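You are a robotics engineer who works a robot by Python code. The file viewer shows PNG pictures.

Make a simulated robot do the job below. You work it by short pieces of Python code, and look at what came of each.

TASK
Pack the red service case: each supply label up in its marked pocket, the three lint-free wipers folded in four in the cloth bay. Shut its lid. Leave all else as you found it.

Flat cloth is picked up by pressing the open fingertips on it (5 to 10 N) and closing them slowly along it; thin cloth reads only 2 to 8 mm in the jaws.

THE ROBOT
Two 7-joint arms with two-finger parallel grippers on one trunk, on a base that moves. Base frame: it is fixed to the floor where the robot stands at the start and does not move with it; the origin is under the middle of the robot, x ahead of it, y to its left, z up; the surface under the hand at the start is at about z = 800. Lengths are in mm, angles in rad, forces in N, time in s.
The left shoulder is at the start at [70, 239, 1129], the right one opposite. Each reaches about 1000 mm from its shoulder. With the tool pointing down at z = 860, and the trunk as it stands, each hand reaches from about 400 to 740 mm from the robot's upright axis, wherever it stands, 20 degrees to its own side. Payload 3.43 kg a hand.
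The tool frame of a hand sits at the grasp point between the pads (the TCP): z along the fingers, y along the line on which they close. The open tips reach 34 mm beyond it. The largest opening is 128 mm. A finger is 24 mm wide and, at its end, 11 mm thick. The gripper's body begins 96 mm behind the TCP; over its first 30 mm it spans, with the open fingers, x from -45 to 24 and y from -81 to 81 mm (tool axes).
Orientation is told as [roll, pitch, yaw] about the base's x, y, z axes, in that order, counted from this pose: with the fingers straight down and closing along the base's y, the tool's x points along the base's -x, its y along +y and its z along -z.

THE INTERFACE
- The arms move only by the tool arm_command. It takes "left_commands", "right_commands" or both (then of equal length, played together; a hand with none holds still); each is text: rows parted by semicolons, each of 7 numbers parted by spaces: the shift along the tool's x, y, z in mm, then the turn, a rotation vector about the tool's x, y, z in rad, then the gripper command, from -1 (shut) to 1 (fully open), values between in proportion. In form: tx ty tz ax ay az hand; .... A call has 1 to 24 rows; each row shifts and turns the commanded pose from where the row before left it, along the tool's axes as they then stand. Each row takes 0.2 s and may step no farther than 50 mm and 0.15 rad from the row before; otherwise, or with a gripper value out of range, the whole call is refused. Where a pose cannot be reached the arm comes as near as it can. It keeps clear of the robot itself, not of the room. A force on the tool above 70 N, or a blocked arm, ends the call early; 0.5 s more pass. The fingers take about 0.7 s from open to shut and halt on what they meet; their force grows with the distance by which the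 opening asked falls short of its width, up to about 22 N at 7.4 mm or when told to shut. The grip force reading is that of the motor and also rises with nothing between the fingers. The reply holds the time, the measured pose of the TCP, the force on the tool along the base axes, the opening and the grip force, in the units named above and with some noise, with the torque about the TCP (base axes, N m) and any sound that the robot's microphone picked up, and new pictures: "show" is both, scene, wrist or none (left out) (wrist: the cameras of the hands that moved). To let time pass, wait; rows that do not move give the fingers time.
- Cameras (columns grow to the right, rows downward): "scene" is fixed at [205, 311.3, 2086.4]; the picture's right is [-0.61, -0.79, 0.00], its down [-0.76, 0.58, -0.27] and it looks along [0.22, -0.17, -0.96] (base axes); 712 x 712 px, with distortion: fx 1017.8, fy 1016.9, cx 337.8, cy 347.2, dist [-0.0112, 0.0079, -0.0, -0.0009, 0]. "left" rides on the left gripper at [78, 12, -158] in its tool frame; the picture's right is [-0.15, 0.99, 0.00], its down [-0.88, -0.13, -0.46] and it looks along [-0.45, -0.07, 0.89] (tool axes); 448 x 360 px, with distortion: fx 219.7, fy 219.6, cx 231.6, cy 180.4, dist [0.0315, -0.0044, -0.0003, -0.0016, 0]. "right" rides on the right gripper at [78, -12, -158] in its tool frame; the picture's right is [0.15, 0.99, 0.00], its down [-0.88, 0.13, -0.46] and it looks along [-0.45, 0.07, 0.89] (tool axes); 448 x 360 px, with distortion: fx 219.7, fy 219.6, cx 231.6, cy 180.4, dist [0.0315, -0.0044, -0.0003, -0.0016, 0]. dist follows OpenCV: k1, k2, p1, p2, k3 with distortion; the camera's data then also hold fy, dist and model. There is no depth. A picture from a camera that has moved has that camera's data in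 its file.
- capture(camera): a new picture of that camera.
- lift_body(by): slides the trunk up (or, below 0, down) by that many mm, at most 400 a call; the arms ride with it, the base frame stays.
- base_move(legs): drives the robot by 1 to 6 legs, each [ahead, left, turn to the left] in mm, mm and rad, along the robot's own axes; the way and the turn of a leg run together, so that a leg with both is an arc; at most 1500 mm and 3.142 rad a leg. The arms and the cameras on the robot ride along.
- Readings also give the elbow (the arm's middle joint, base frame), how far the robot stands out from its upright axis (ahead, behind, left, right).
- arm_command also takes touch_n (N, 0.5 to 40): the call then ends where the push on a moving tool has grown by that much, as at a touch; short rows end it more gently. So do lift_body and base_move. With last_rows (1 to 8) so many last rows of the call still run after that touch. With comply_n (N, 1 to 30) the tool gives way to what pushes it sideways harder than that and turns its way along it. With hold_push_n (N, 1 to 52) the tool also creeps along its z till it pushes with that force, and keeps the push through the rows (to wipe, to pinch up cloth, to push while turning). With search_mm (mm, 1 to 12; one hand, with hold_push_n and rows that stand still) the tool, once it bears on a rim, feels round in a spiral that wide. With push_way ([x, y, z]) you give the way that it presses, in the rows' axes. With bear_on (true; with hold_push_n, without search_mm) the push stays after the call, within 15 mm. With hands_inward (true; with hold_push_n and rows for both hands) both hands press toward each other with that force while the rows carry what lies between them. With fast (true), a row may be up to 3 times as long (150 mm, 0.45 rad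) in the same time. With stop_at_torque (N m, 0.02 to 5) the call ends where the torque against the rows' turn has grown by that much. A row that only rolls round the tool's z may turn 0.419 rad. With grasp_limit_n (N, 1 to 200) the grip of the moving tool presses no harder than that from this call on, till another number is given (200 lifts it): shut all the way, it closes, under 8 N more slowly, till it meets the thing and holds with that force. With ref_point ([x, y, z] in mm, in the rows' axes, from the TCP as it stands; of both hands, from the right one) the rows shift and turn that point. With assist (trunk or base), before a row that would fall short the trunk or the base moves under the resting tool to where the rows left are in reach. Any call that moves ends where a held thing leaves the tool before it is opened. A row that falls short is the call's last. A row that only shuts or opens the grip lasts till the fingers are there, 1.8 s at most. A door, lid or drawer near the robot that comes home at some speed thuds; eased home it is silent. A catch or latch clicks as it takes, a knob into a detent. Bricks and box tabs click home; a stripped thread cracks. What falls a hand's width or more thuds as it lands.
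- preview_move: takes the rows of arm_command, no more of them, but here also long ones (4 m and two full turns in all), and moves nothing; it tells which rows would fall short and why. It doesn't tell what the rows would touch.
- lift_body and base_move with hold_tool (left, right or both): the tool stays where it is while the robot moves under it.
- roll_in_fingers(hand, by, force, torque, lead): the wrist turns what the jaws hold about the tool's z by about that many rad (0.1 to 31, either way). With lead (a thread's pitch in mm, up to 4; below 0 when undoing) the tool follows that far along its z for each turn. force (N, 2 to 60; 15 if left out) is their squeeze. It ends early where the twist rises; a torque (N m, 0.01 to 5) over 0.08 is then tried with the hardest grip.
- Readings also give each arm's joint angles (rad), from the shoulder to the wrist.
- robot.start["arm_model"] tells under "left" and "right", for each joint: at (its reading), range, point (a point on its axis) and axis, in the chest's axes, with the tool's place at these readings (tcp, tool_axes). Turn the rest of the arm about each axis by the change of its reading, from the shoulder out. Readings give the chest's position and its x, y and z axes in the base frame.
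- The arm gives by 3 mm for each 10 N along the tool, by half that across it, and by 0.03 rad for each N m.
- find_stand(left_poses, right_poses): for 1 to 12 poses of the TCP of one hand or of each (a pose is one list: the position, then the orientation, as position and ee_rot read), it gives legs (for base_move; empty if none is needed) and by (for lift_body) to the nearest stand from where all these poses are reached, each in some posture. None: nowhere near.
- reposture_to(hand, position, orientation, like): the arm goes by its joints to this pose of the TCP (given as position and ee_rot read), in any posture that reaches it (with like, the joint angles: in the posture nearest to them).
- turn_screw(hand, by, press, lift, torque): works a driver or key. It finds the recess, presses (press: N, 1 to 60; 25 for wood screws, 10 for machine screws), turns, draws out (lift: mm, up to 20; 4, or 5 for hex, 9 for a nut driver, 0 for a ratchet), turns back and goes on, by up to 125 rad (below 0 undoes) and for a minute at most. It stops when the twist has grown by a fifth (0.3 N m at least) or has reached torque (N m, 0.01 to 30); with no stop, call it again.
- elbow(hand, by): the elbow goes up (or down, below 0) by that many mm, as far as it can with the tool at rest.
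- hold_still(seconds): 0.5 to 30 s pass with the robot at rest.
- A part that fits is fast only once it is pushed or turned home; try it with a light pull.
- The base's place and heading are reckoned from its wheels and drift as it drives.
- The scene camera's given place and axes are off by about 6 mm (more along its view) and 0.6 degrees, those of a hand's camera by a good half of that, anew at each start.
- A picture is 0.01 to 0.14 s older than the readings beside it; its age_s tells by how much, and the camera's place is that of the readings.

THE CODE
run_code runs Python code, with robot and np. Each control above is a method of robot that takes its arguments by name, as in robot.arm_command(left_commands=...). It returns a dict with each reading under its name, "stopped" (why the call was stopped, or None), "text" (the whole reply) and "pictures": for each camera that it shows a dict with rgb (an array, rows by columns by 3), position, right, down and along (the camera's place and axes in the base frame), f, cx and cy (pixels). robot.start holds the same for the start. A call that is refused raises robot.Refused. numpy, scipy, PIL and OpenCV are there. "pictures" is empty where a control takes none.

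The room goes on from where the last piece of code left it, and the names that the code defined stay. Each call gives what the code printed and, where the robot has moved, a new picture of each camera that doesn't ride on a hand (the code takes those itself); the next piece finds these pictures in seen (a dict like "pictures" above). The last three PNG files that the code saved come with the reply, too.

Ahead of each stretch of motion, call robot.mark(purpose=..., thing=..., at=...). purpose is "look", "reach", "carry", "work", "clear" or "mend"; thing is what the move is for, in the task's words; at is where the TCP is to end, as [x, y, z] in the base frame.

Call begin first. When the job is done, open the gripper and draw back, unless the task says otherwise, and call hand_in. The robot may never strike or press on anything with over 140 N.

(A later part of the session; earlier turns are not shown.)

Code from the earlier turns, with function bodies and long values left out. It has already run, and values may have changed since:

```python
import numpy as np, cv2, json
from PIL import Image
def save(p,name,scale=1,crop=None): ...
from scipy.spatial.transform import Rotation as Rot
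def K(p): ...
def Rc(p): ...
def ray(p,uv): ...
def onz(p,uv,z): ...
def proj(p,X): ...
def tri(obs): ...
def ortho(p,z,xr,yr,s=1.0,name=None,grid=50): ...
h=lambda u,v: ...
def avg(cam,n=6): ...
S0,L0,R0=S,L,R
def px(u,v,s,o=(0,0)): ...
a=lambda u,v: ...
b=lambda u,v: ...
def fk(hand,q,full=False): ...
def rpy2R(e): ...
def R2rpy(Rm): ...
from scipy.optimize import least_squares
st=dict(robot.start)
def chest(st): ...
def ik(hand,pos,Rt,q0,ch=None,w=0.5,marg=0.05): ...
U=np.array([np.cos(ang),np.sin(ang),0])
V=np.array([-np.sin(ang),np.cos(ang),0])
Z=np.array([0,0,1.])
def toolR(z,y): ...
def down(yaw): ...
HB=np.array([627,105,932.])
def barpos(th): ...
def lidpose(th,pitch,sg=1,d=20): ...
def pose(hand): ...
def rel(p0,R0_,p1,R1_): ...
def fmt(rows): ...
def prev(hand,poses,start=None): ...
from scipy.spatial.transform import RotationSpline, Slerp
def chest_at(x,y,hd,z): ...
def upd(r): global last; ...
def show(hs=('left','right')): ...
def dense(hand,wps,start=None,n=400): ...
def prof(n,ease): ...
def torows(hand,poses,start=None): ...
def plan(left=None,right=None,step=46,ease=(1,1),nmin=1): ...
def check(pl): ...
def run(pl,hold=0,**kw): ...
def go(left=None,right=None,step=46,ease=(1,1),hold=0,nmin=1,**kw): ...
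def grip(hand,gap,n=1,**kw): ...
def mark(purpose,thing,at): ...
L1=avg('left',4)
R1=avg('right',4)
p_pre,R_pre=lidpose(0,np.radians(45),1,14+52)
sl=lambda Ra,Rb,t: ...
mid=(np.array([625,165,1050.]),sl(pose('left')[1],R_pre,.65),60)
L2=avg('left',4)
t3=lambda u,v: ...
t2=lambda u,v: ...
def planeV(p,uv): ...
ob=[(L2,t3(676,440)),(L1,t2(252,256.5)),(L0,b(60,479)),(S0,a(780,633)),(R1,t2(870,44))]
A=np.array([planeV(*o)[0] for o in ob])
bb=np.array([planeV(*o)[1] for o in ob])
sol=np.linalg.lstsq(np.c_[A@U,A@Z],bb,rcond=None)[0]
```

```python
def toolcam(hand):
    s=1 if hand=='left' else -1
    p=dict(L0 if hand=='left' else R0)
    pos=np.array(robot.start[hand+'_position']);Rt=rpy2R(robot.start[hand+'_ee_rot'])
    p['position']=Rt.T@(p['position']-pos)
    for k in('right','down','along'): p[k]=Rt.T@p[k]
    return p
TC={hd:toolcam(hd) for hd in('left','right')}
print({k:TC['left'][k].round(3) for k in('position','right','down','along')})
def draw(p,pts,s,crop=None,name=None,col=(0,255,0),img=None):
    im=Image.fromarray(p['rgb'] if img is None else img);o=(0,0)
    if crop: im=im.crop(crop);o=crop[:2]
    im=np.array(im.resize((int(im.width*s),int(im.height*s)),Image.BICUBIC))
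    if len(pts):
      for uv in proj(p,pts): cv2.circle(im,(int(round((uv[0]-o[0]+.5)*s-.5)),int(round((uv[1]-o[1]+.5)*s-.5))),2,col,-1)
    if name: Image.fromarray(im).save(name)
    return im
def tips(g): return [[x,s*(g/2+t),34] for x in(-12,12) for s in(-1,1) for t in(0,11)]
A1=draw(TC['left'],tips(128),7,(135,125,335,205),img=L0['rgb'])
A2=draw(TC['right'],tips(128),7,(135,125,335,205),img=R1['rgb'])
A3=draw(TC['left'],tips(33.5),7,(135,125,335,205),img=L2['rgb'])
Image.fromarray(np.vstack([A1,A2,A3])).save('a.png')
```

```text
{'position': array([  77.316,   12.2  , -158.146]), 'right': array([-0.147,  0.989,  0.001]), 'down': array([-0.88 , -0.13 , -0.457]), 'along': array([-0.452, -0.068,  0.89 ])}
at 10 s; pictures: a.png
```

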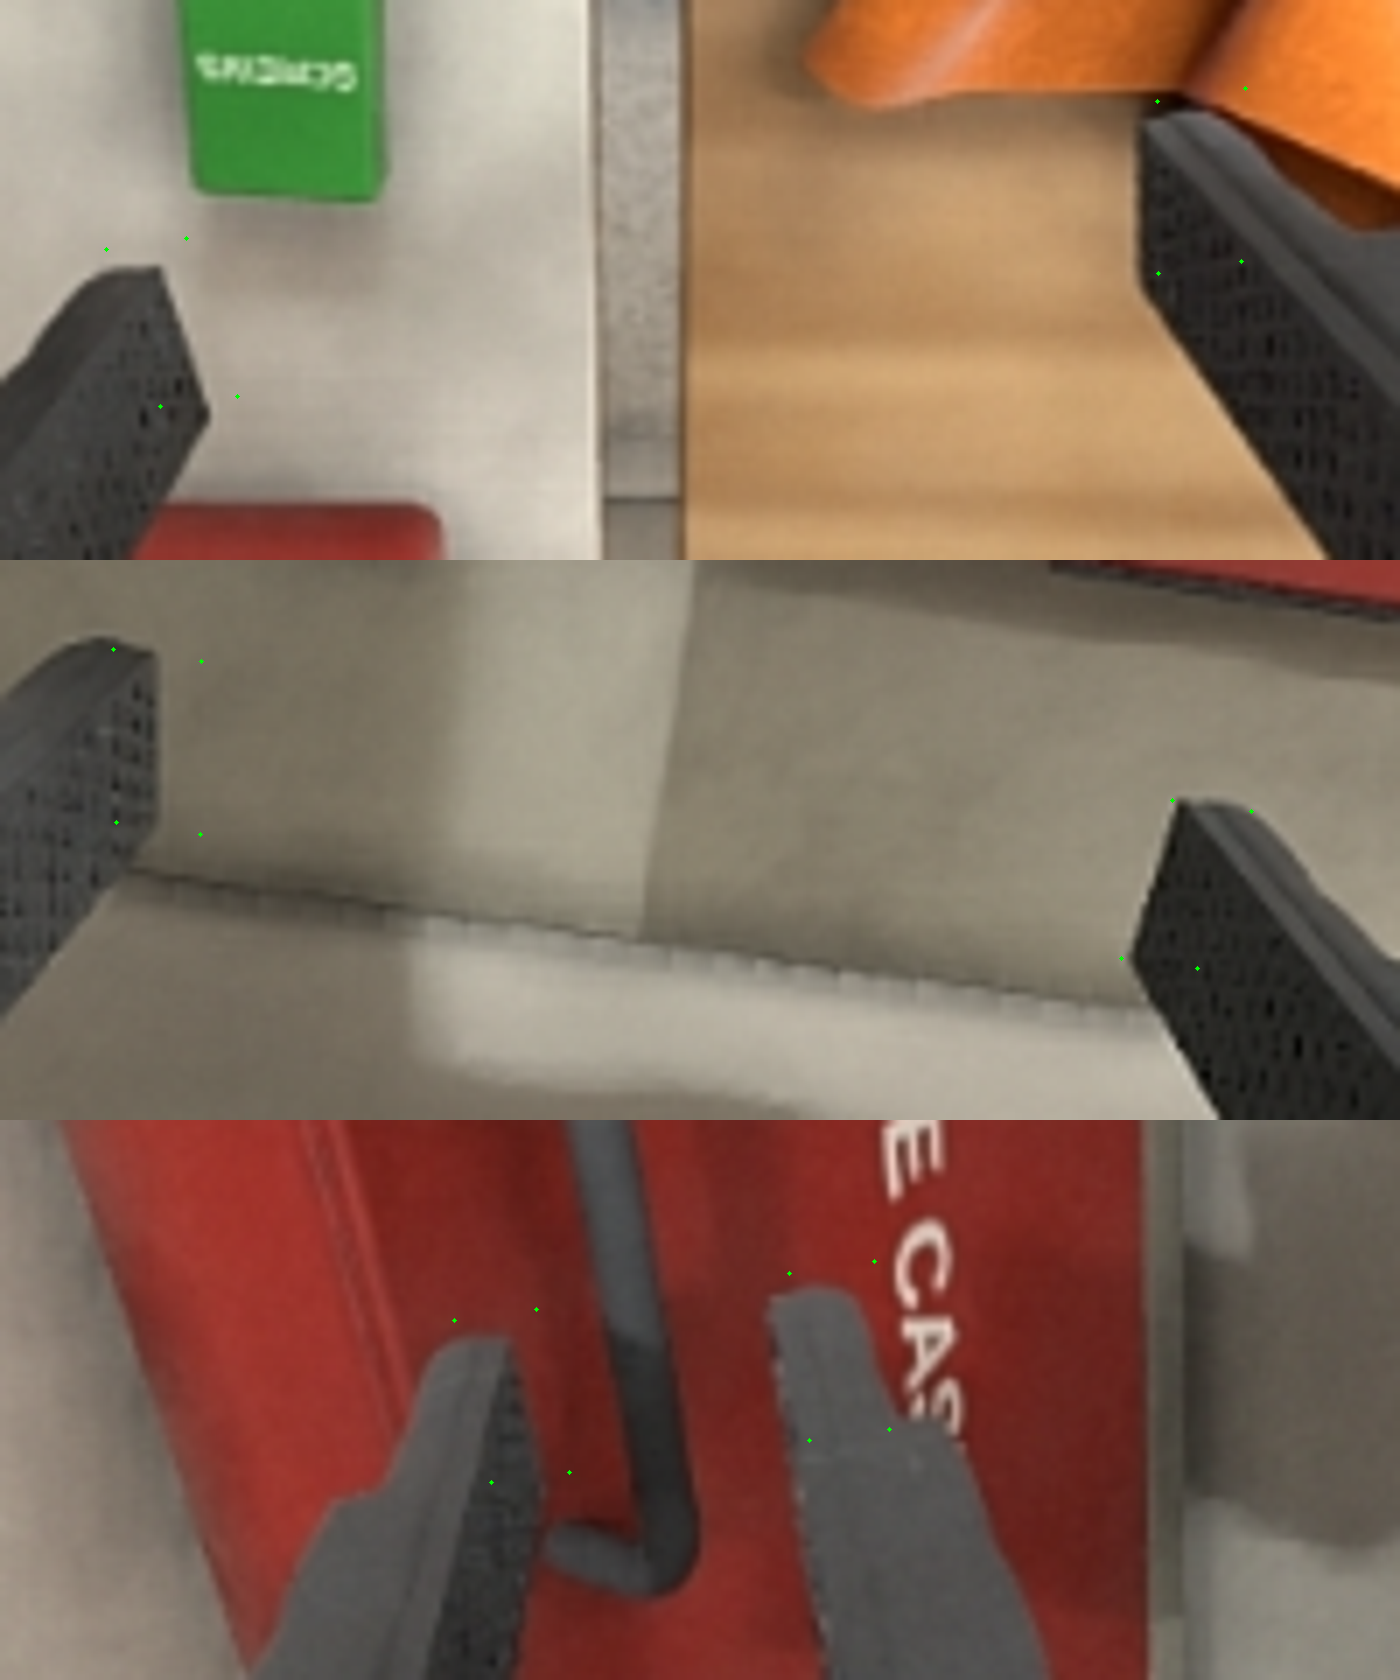

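```python
VIEWS={'S0':(S0,'scene',None),'L0':(L0,'left',0),'R0':(R0,'right',0),'L1':(L1,'left',1),'R1':(R1,'right',1),'L2':(L2,'left',1)}
STANDS={0:np.array([0,0,0.]),1:np.array([79,-7,0.])};REF=1
c4=lambda u,v:px(u,v,4,(130,310));a5=lambda u,v:px(u,v,5);b5=lambda u,v:px(u,v,5,(220,0));f7=lambda u,v:px(u,v,7,(135,125))
OBS={
'lidFL':{'S0':a(303,958),'L1':a5(1173,484),'L0':b(940,315)},
'lidBL':{'S0':a(79,510),'L1':a5(1238,957)},
'lidFR':{'S0':a(1294,457),'L1':a5(88,649)},
'lidBR':{'L1':a5(350,1078),'R1':b5(260,608),'R0':h(403,389)},
'hingeL':{'S0':a(146,464),'L1':a5(1170,975)},
'hingeR':{'R1':b5(326,631),'R0':h(449,408)},
'blueBL':{'S0':h(747,538),'L1':a5(415,489),'L2':t3(466,697)},
'screws':{'S0':c4(164,499),'L1':a5(1072,181),'L0':f7(276,72)},
'bits':{'S0':c4(524,203),'L1':a5(762,320),'L0':h(155,309),'L2':t3(169,338)},
'power':{'S0':c4(872,266),'L1':a5(497,156)},
'flux':{'S0':a(1208,186),'R0':h(357,250),'R1':b5(137,429)},
'5V':{'S0':c4(394,770),'L0':h(288,92)},
'tip':{'S0':c4(627,572),'L0':h(133,121)},
'txtS':{'S0':a(478,534),'L1':a5(912,831),'L2':t3(778,150),'R1':b5(1083,490)},
'txtE':{'S0':a(852,351),'L1':a5(541,882),'R1':b5(663,428),'R0':h(670,328)},
'hLb':{'L2':t3(596,310),'L0':b(283,395),'S0':a(678,710)},
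'hRb':{'L2':t3(647,557),'R1':b5(893,113),'R0':h(853,157),'S0':a(890,603)},
}
FT=[('left',1,-64,f7(161,267)),('left',-1,-64,f7(210,412)),('left',1,64,f7(1138,122)),('left',-1,64,f7(1137,285)),
('left',1,-16.75,f7(508,217)),('left',-1,-16.75,f7(545,375)),('left',1,16.75,f7(768,180)),
('right',1,-64,f7(160,95)),('right',-1,-64,f7(159,262)),('right',1,64,f7(1181,241)),('right',-1,64,f7(1130,402))]
ZFIX={}
CAL={'scene':np.zeros(6),'left':np.zeros(6),'right':np.zeros(6)};DR={}
def cor(p,cam,stand=None,cal=None,dr=None,ex=None):
    c=(cal or CAL)[cam];Rm=Rc(p);q=dict(p)
    if ex is not None: c=c+ex
    pos=np.array(p['position'])+Rm.T@c[:3];Rm=Rot.from_rotvec(c[3:]).as_matrix()@Rm
    dr=DR if dr is None else dr
    if stand is not None and stand in dr:
        d=dr[stand];Rz=Rot.from_euler('z',d[2]).as_matrix();o=STANDS[stand]
        pos=Rz@(pos-o)+o+np.r_[d[:2],0];Rm=Rm@Rz.T
    q['position']=pos;q['right'],q['down'],q['along']=Rm;return q
def BA(verbose=True):
    global CAL,DR,PT,CV
    names=list(OBS);sts=[s for s in STANDS if s!=REF];hv=[v for v in VIEWS if VIEWS[v][1]!='scene']
    X0=[tri([(cor(*VIEWS[v]),uv) for v,uv in OBS[n].items()])[0] if len(OBS[n])>1 else onz(cor(*VIEWS[list(OBS[n])[0]]),list(OBS[n].values())[0],ZFIX[n][0]) for n in names]
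    x0=np.r_[CAL['scene'],CAL['left'],CAL['right'],np.array([DR.get(s,np.zeros(3)) for s in sts]).ravel(),0,0,np.zeros(6*len(hv)),np.ravel(X0)]
    def un(x):
        cal={'scene':x[:6],'left':x[6:12],'right':x[12:18]};i=18;dr={}
        for s in sts: dr[s]=x[i:i+3];i+=3
        ft=x[i:i+2];i+=2;ex={}
        for v in hv: ex[v]=x[i:i+6];i+=6
        return cal,dr,ft,ex,x[i:].reshape(-1,3)
    byv={v:[(i,OBS[n][v]) for i,n in enumerate(names) if v in OBS[n]] for v in VIEWS}
    def f(x,det=False):
        cal,dr,ft,ex,X=un(x);r=[cal['scene']/np.r_[5,5,9,.008,.008,.008]]
        for hd in('left','right'): r.append(cal[hd]/np.r_[2.5,2.5,4,.005,.005,.005])
        for s in sts: r.append(dr[s]/np.r_[6,6,.008])
        r.append(ft/np.r_[.7,.7])
        for v in hv: r.append(ex[v]/np.r_[.6,.6,.6,.0015,.0015,.0015])
        cv={v:cor(*VIEWS[v],cal=cal,dr=dr,ex=ex.get(v)) for v in VIEWS}
        for v,l in byv.items():
            if l:
                e=proj(cv[v],X[[i for i,_ in l]])-np.array([u for _,u in l]);r.append(e.ravel()/.45)
                if det: print(v,[(names[i],ee.round(1).tolist()) for (i,_),ee in zip(l,e) if np.abs(ee).max()>.9],'rms',np.sqrt((e**2).mean()).round(2))
        for hd in('left','right'):
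            l=[t for t in FT if t[0]==hd]
            e=proj(cor(TC[hd],hd,cal=cal),[[sx*(12+ft[0]),y,34+ft[1]] for _,sx,y,_ in l])-np.array([t[3] for t in l]);r.append(e.ravel()/.6)
            if det: print('tips',hd,np.abs(e).max().round(1))
        for n,(z,sd) in ZFIX.items():
            if n in names: r.append([(X[names.index(n)][2]-z)/sd])
        return cv if det else np.concatenate(r)
    s=least_squares(f,x0,loss='soft_l1',x_scale='jac',max_nfev=40)
    CAL,DR,ft,ex,X=un(s.x);PT=dict(zip(names,X));CV=f(s.x,True)
    if verbose:
        print({k:np.r_[v[:3].round(1),np.degrees(v[3:]).round(2)] for k,v in CAL.items()},{k:v.round(3) for k,v in DR.items()},ft)
        for n in names: print(n,PT[n].round(1),'uv',(PT[n]@U).round(1),(PT[n]@V).round(1))
np.set_printoptions(suppress=True,linewidth=160)
BA()
ob=[(CV['L2'],t3(676,440)),(CV['L1'],a5(630,637)),(CV['L0'],b(60,479)),(CV['S0'],a(780,633)),(CV['R1'],b5(1080,113))]
A=np.array([planeV(*o)[0] for o in ob]);bb=np.array([planeV(*o)[1] for o in ob])
sol=np.linalg.lstsq(np.c_[A@U,A@Z],bb,rcond=None)[0];print(sol,np.c_[A@U,A@Z]@sol-bb)
```

```text
S0 [('hLb', [-0.1, -0.9])] rms 0.24
L0 [] rms 0.2
R0 [] rms 0.15
L1 [] rms 0.18
R1 [] rms 0.24
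L2 [] rms 0.28
tips left 0.8
tips right 0.6
{'scene': array([ -0.2 ,   1.2 , -11.1 ,   0.26,  -0.18,   0.  ]), 'left': array([ 1.9 , -3.3 ,  1.8 ,  0.12, -0.28, -0.36]), 'right': array([ 0.8 , -0.8 ,  9.4 ,  0.15, -0.32,  0.17])} {0: array([ 0.117, -1.401,  0.002])} [-0.67632354 -0.33673852]
lidFL [639.9 339.2 895.6] uv 580.4 433.1
lidBL [861.8 304.4 897.4] uv 805.1 432.7
lidFR [ 567.3 -121.3  897.1] uv 579.2 -33.1
lidBR [ 790.1 -156.2  897.2] uv 804.7 -33.5
hingeL [856.5 270.5 907.8] uv 805.0 398.4
hingeR [ 802.5 -124.2  892.7] uv 812.1 0.1
blueBL [544.9 -13.9 801.2] uv 540.6 69.6
screws [521.4 333.1 814.3] uv 464.3 409.0
bits [528.8 184.8 819.4] uv 494.4 263.5
power [444.2 107.4 816.9] uv 422.6 174.1
flux [ 724.7 -206.4  814.7] uv 747.7 -93.1
5V [407.6 325.4 809.5] uv 353.0 383.9
tip [411.2 230.5 821.2] uv 371.1 290.7
txtS [748.1 177.1 899.6] uv 712.2 289.5
txtE [720.5  -0.2 900.3] uv 712.0 110.0
hLb [634.1 154.8 899.5] uv 602.9 250.0
hRb [618.5  56.2 898.5] uv 602.6 150.2
[601.48382397 929.86730019] [-1.03583094  0.39336235  0.02462108  1.16544682 -0.72786417]
at 10 s; pictures: none, as the robot has not moved
```

```python
def W(u,v,z): return U*u+V*v+Z*z
def uvz(p): p=np.array(p);return np.array([p@U,p@V,p[2]]).round(1)
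HB=W(602,200,930);HG=W(808,200,896)
pg,Rg=lidpose(0,np.radians(45),1,19)
mark('reach','lid handle of the service case',pg)
go(left=[(pg-Rg[:,2]*30,Rg,25),(pg,Rg,24)],step=20);show(['left'])
grip('left',0);show(['left'])
save(avg('left',2),'l.png',2)
```

```text
left [611.9, 107.7, 942.7] [0.784, 0.0, -1.721] F [0.1, 1.0, -1.2] T [-0.15, -0.14, -0.17] gap 25.2 gf 0.0 q [1.279, 0.703, -2.176, 2.323, 0.065, -1.497, 0.45] el [546.0, 421.0, 1254.0]
t 11.2 stopped None []
left [612.0, 107.5, 942.8] [0.782, 0.005, -1.726] F [-1.4, 1.8, -1.3] T [-0.01, -0.12, -0.37] gap 9.6 gf 22.1 q [1.285, 0.702, -2.178, 2.323, 0.072, -1.496, 0.445] el [547.0, 421.0, 1255.0]
t 12.1 stopped None []
at 12 s; pictures: scene, l.png
```

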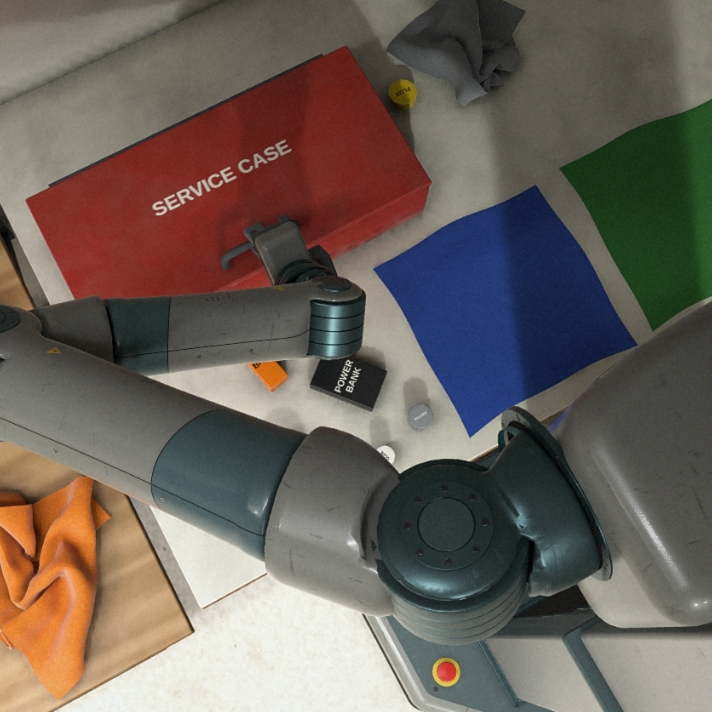

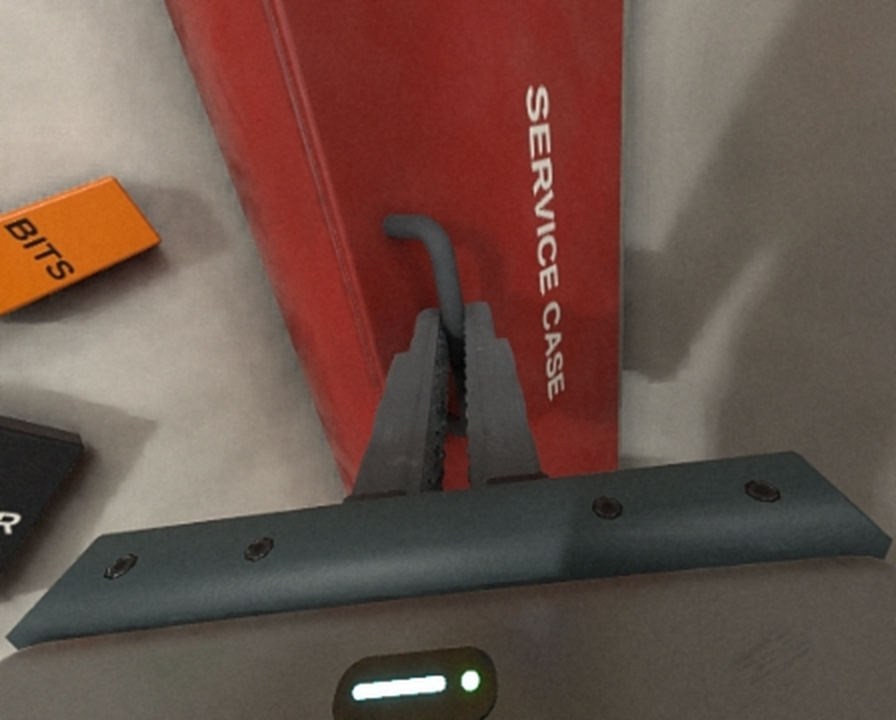

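```python
def pitch(th): return 45+33*(th/100)**2 if th<=100 else th-22
def arc(ths,g=0,d=19): return {'left':[(*lidpose(np.radians(t),np.radians(pitch(t)),1,d),g) for t in ths]}
def lidF(th):
    F=np.array(st['left_ft_force']);r=barpos(np.radians(th))-HG;r/=np.linalg.norm(r);t=np.cross(V,r)
    print('th',th,'F radial',(F@r).round(1),'tang',(F@t).round(1),'axial',(F@V).round(1))
mark('work','lid of the service case',arc([100])['left'][0][0])
run(arc([1,3,6,10,15,20,25,30,33,35]));show(['left']);lidF(35)
La=avg('left',2);save(La,'l.png',2)
```

```text
left [668.6, 98.4, 1058.0] [0.71, -0.005, -1.733] F [-0.9, -1.4, -4.5] T [-0.03, -0.13, -0.71] gap 9.8 gf 21.8 q [1.583, 0.763, -2.044, 2.36, 0.503, -1.368, 0.278] el [555.0, 439.0, 1358.0]
t 14.5 stopped None []
th 35 F radial -2.7 tang -3.7 axial -1.5
at 15 s; pictures: scene, l.png
```

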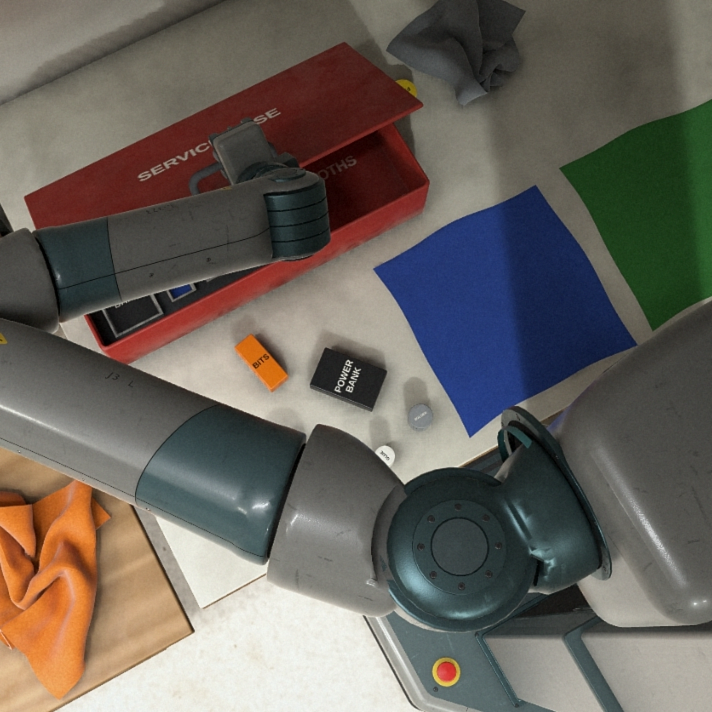

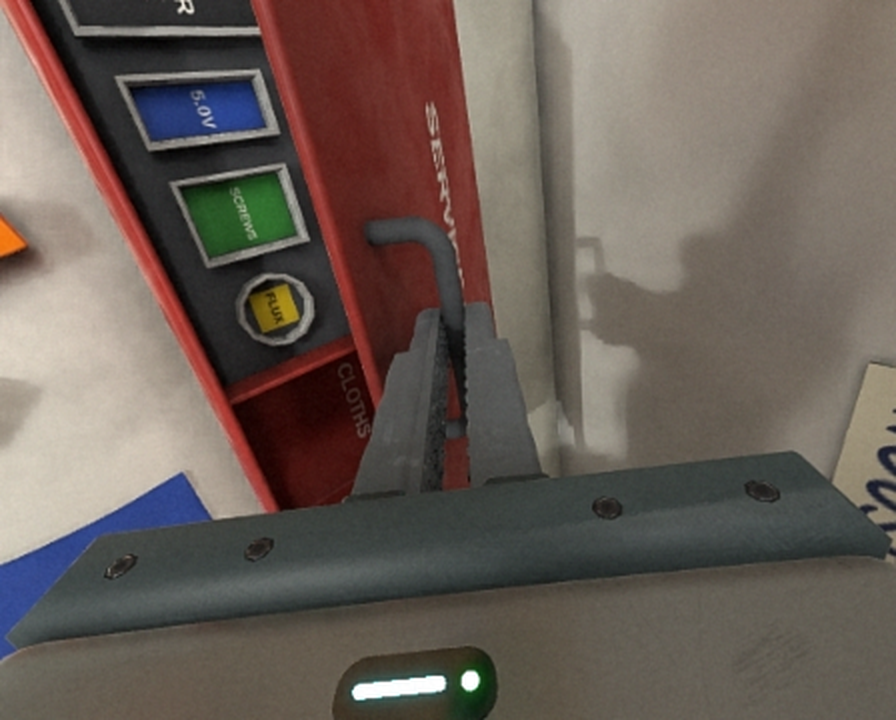

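```python
run(arc([38,44,51,58,65,72,78,83,86,88]));show(['left']);lidF(88)
Lb=avg('left',3);save(Lb,'l.png',2)
```

```text
left [848.6, 71.3, 1123.9] [0.339, -0.012, -1.728] F [-2.4, -4.9, -0.8] T [-0.22, 0.16, -0.53] gap 9.6 gf 21.8 q [1.756, 0.571, -1.927, 1.557, 1.436, -1.121, -0.529] el [586.0, 364.0, 1428.0]
t 17.2 stopped None []
th 88 F radial -1.0 tang -1.5 axial -5.2
at 17 s; pictures: scene, l.png
```

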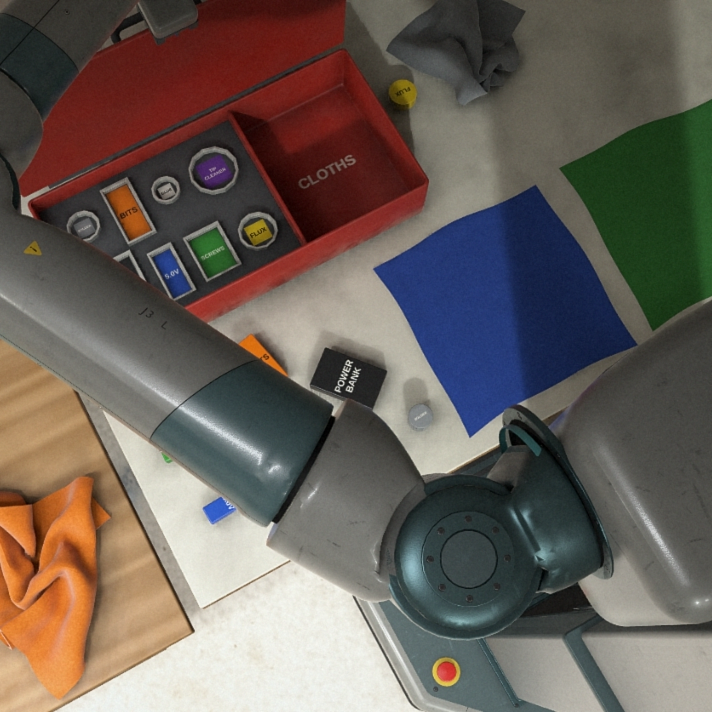

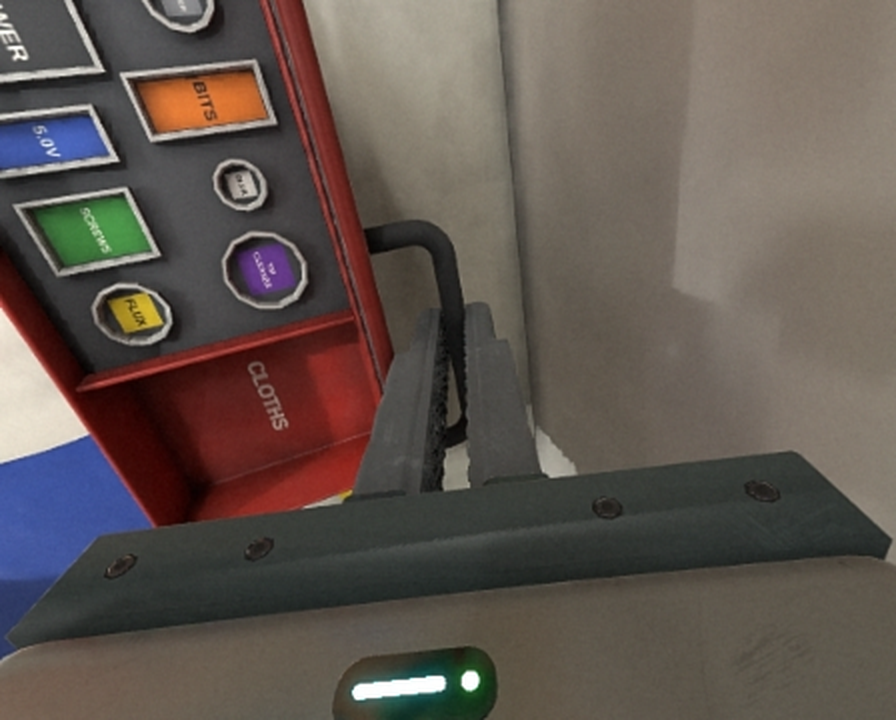

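```python
Sb=seen['scene']
HB=HB-V*2;HG=HG-V*2
ths=list(np.arange(90,113,2.))
pl=arc(ths);print(check(pl))
run(pl,touch_n=4);show(['left']);print(last['text'][:300])
def lidang():
    p,Rt=pose('left');r=p+Rt[:,2]*19-HG;r0=HB-HG
    return np.degrees(np.arctan2(r[2],-r@U)-np.arctan2(r0[2],-r0@U))
th=lidang();lidF(th)
Lc=avg('left',3);save(Lc,'l.png',2)
```

```text
(12, 'every row is in reach')
STOP stopped in row 2 (left hand): the force on the tool changed by as much as was asked; the commanded pose now lies on the row's line, as far along as the tool got
left [852.3, 70.5, 1123.6] [0.326, 0.0, -1.728] F [-0.1, -1.5, -4.0] T [0.04, -0.02, -0.15] gap 9.6 gf 21.4 q [1.754, 0.555, -1.925, 1.531, 1.45, -1.136, -0.548] el [589.0, 358.0, 1428.0]
t 18.3 stopped stopped in row 2 (left hand): the force on the tool changed by as much as was asked; the commanded pose now lies on the row's line, as far along as the tool got []
time_s: 18.3
left_position: [852.3, 70.5, 1123.6]
left_ee_rot: [0.326, 0.0, -1.728]
left_ft_force: [-0.1, -1.5, -4.0]
left_torque: [0.04, -0.02, -0.15]
left_finger_gap: 9.6
left_grip_force: 21.4
left_joint angles: [1.754, 0.555, -1.925, 1.531, 1.45, -1.136, -0.548]
left_elbow: [589.0, 358.0, 1428.0]
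th 88.65710212803185 F radial -3.9 tang 0.7 axial -1.5
at 18 s; pictures: scene, l.png
```

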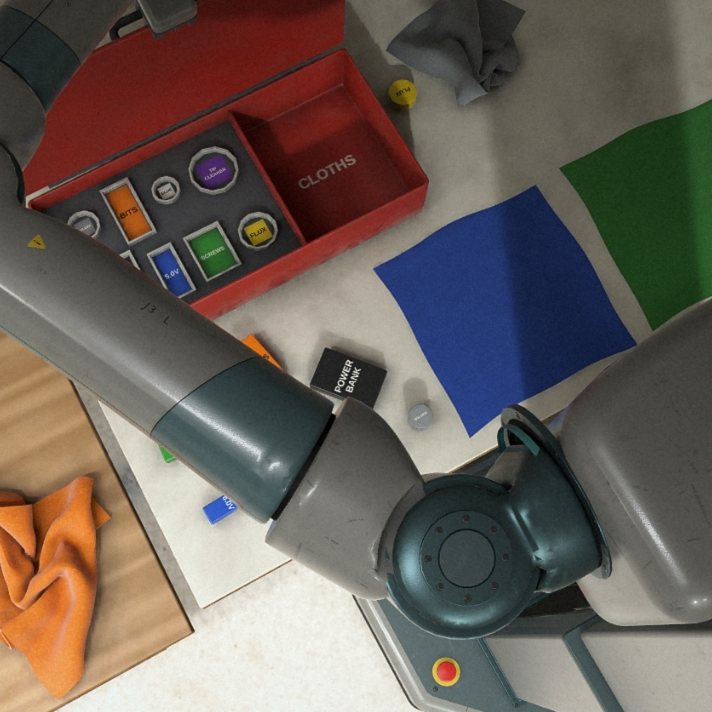

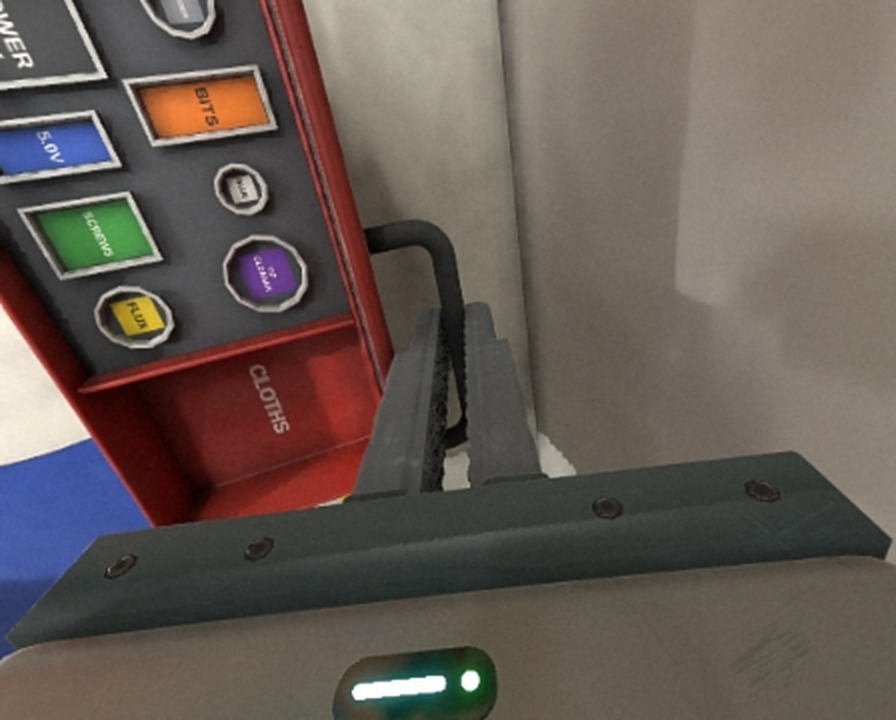

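```python
ths=list(np.arange(91,114,2.))
pl=arc(ths,d=20.5);print(check(pl))
run(pl,touch_n=7);show(['left'])
th=lidang();lidF(th)
Lc=avg('left',3);save(Lc,'l.png',2)
```

```text
(12, 'left hand would fall short: row 12 (row 12: the arm is stretched; short by 4.0 mm and 0.017 rad; no clear posture reaches the last pose from here; it does with the base 100.0 mm ahead and 0.0 to the left; it does with the tool turned by [-0.035, -0.262, 0.0] rad about the base axes; with assist the robot looks for a place from which the rows are in reach)')
STOP stopped in row 3 (left hand): the force on the tool changed by as much as was asked; the commanded pose now lies on the row's line, as far along as the tool got
left [864.4, 68.8, 1122.1] [0.283, -0.005, -1.731] F [0.8, 3.4, 0.1] T [-0.1, 0.15, -0.09] gap 9.6 gf 22.1 q [1.733, 0.525, -1.902, 1.433, 1.513, -1.162, -0.635] el [594.0, 345.0, 1422.0]
t 19.8 stopped stopped in row 3 (left hand): the force on the tool changed by as much as was asked; the commanded pose now lies on the row's line, as far along as the tool got []
th 91.78741985661699 F radial 0.2 tang 0.2 axial 3.5
at 20 s; pictures: scene, l.png
```

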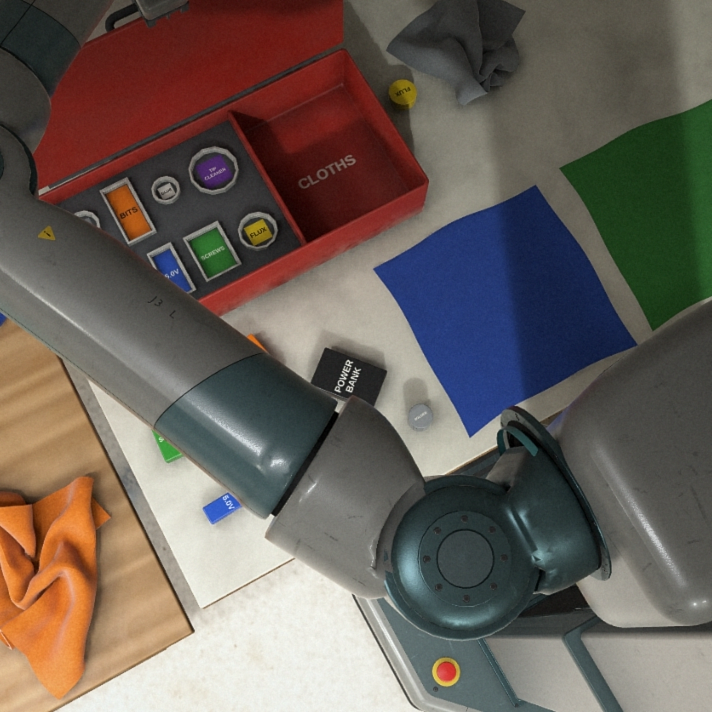

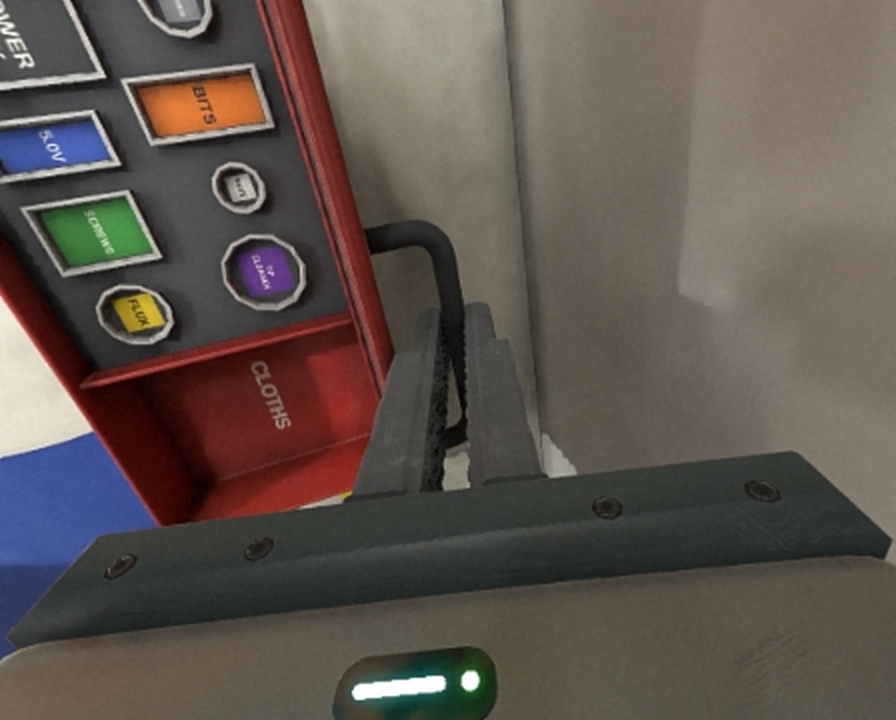

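```python
def arcfrom(ths,g=0,d=19,pf=None):
    p,Rt=pose('left');th0=lidang();B=p+Rt[:,2]*d;out=[]
    for t in ths:
        Bt=HG+Rot.from_rotvec(V*np.radians(t-th0)).apply(B-HG)
        pf_=pf or pitch
        Rn=Rot.from_rotvec(V*np.radians(pf_(t)-pf_(th0))).as_matrix()@Rt
        out.append((Bt-Rn[:,2]*d,Rn,g))
    return {'left':out}
pl=arcfrom(np.arange(93,110,2.));print(check(pl))
run(pl,touch_n=8,comply_n=4);show(['left'])
th=lidang();lidF(th)
Lc=avg('left',3);save(Lc,'l.png',2)
```

```text
(9, 'every row is in reach')
STOP stopped in row 9 (left hand): the force on the tool changed by as much as was asked; the commanded pose now lies on the row's line, as far along as the tool got
left [917.7, 60.7, 1107.3] [0.061, -0.016, -1.733] F [-0.5, 1.3, -0.1] T [0.02, 0.34, -0.03] gap 9.6 gf 21.9 q [1.627, 0.304, -1.813, 0.834, 1.744, -1.374, -1.059] el [614.0, 250.0, 1385.0]
t 22.9 stopped stopped in row 9 (left hand): the force on the tool changed by as much as was asked; the commanded pose now lies on the row's line, as far along as the tool got []
th 105.89111133110582 F radial -0.4 tang -0.6 axial 1.2
at 23 s; pictures: scene, l.png
```

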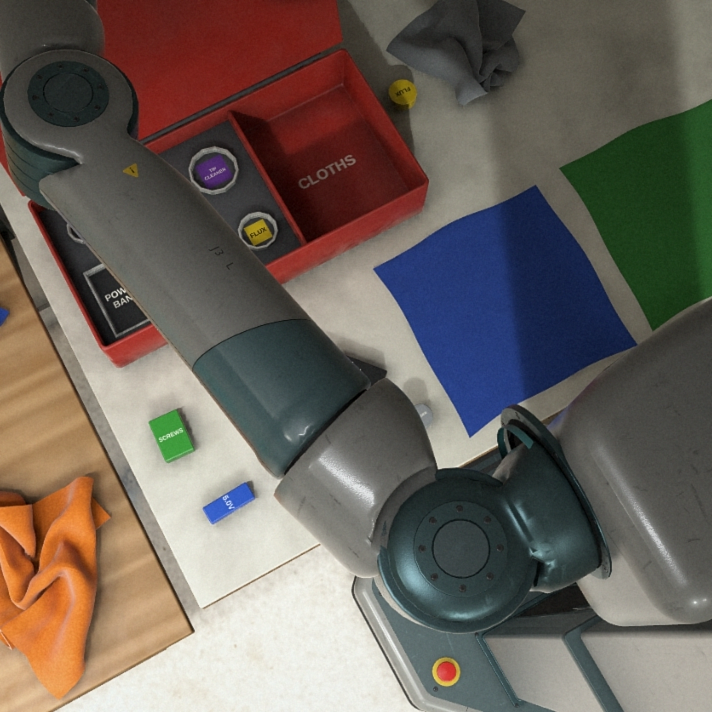

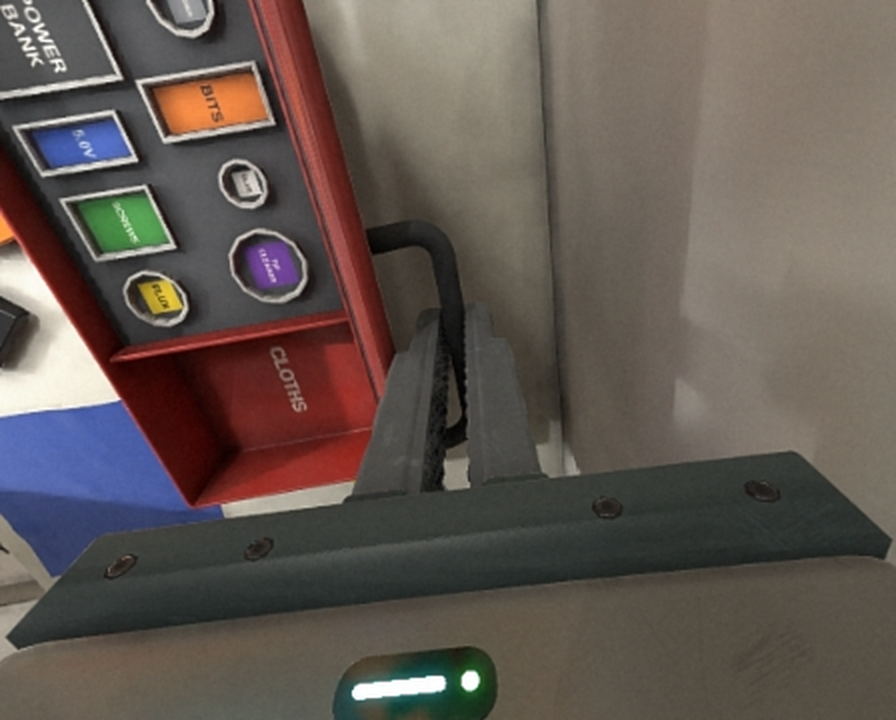

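```python
LIDOPEN=pose('left');Sc=avg('scene',4)
save(Sb,'a.png',6,(50,100,310,330))
save(Lb,'b.png',7,(0,0,190,200))
save(Lc,'c.png',7,(0,0,190,200))
```

```text
at 23 s; pictures: a.png, b.png, c.png
```

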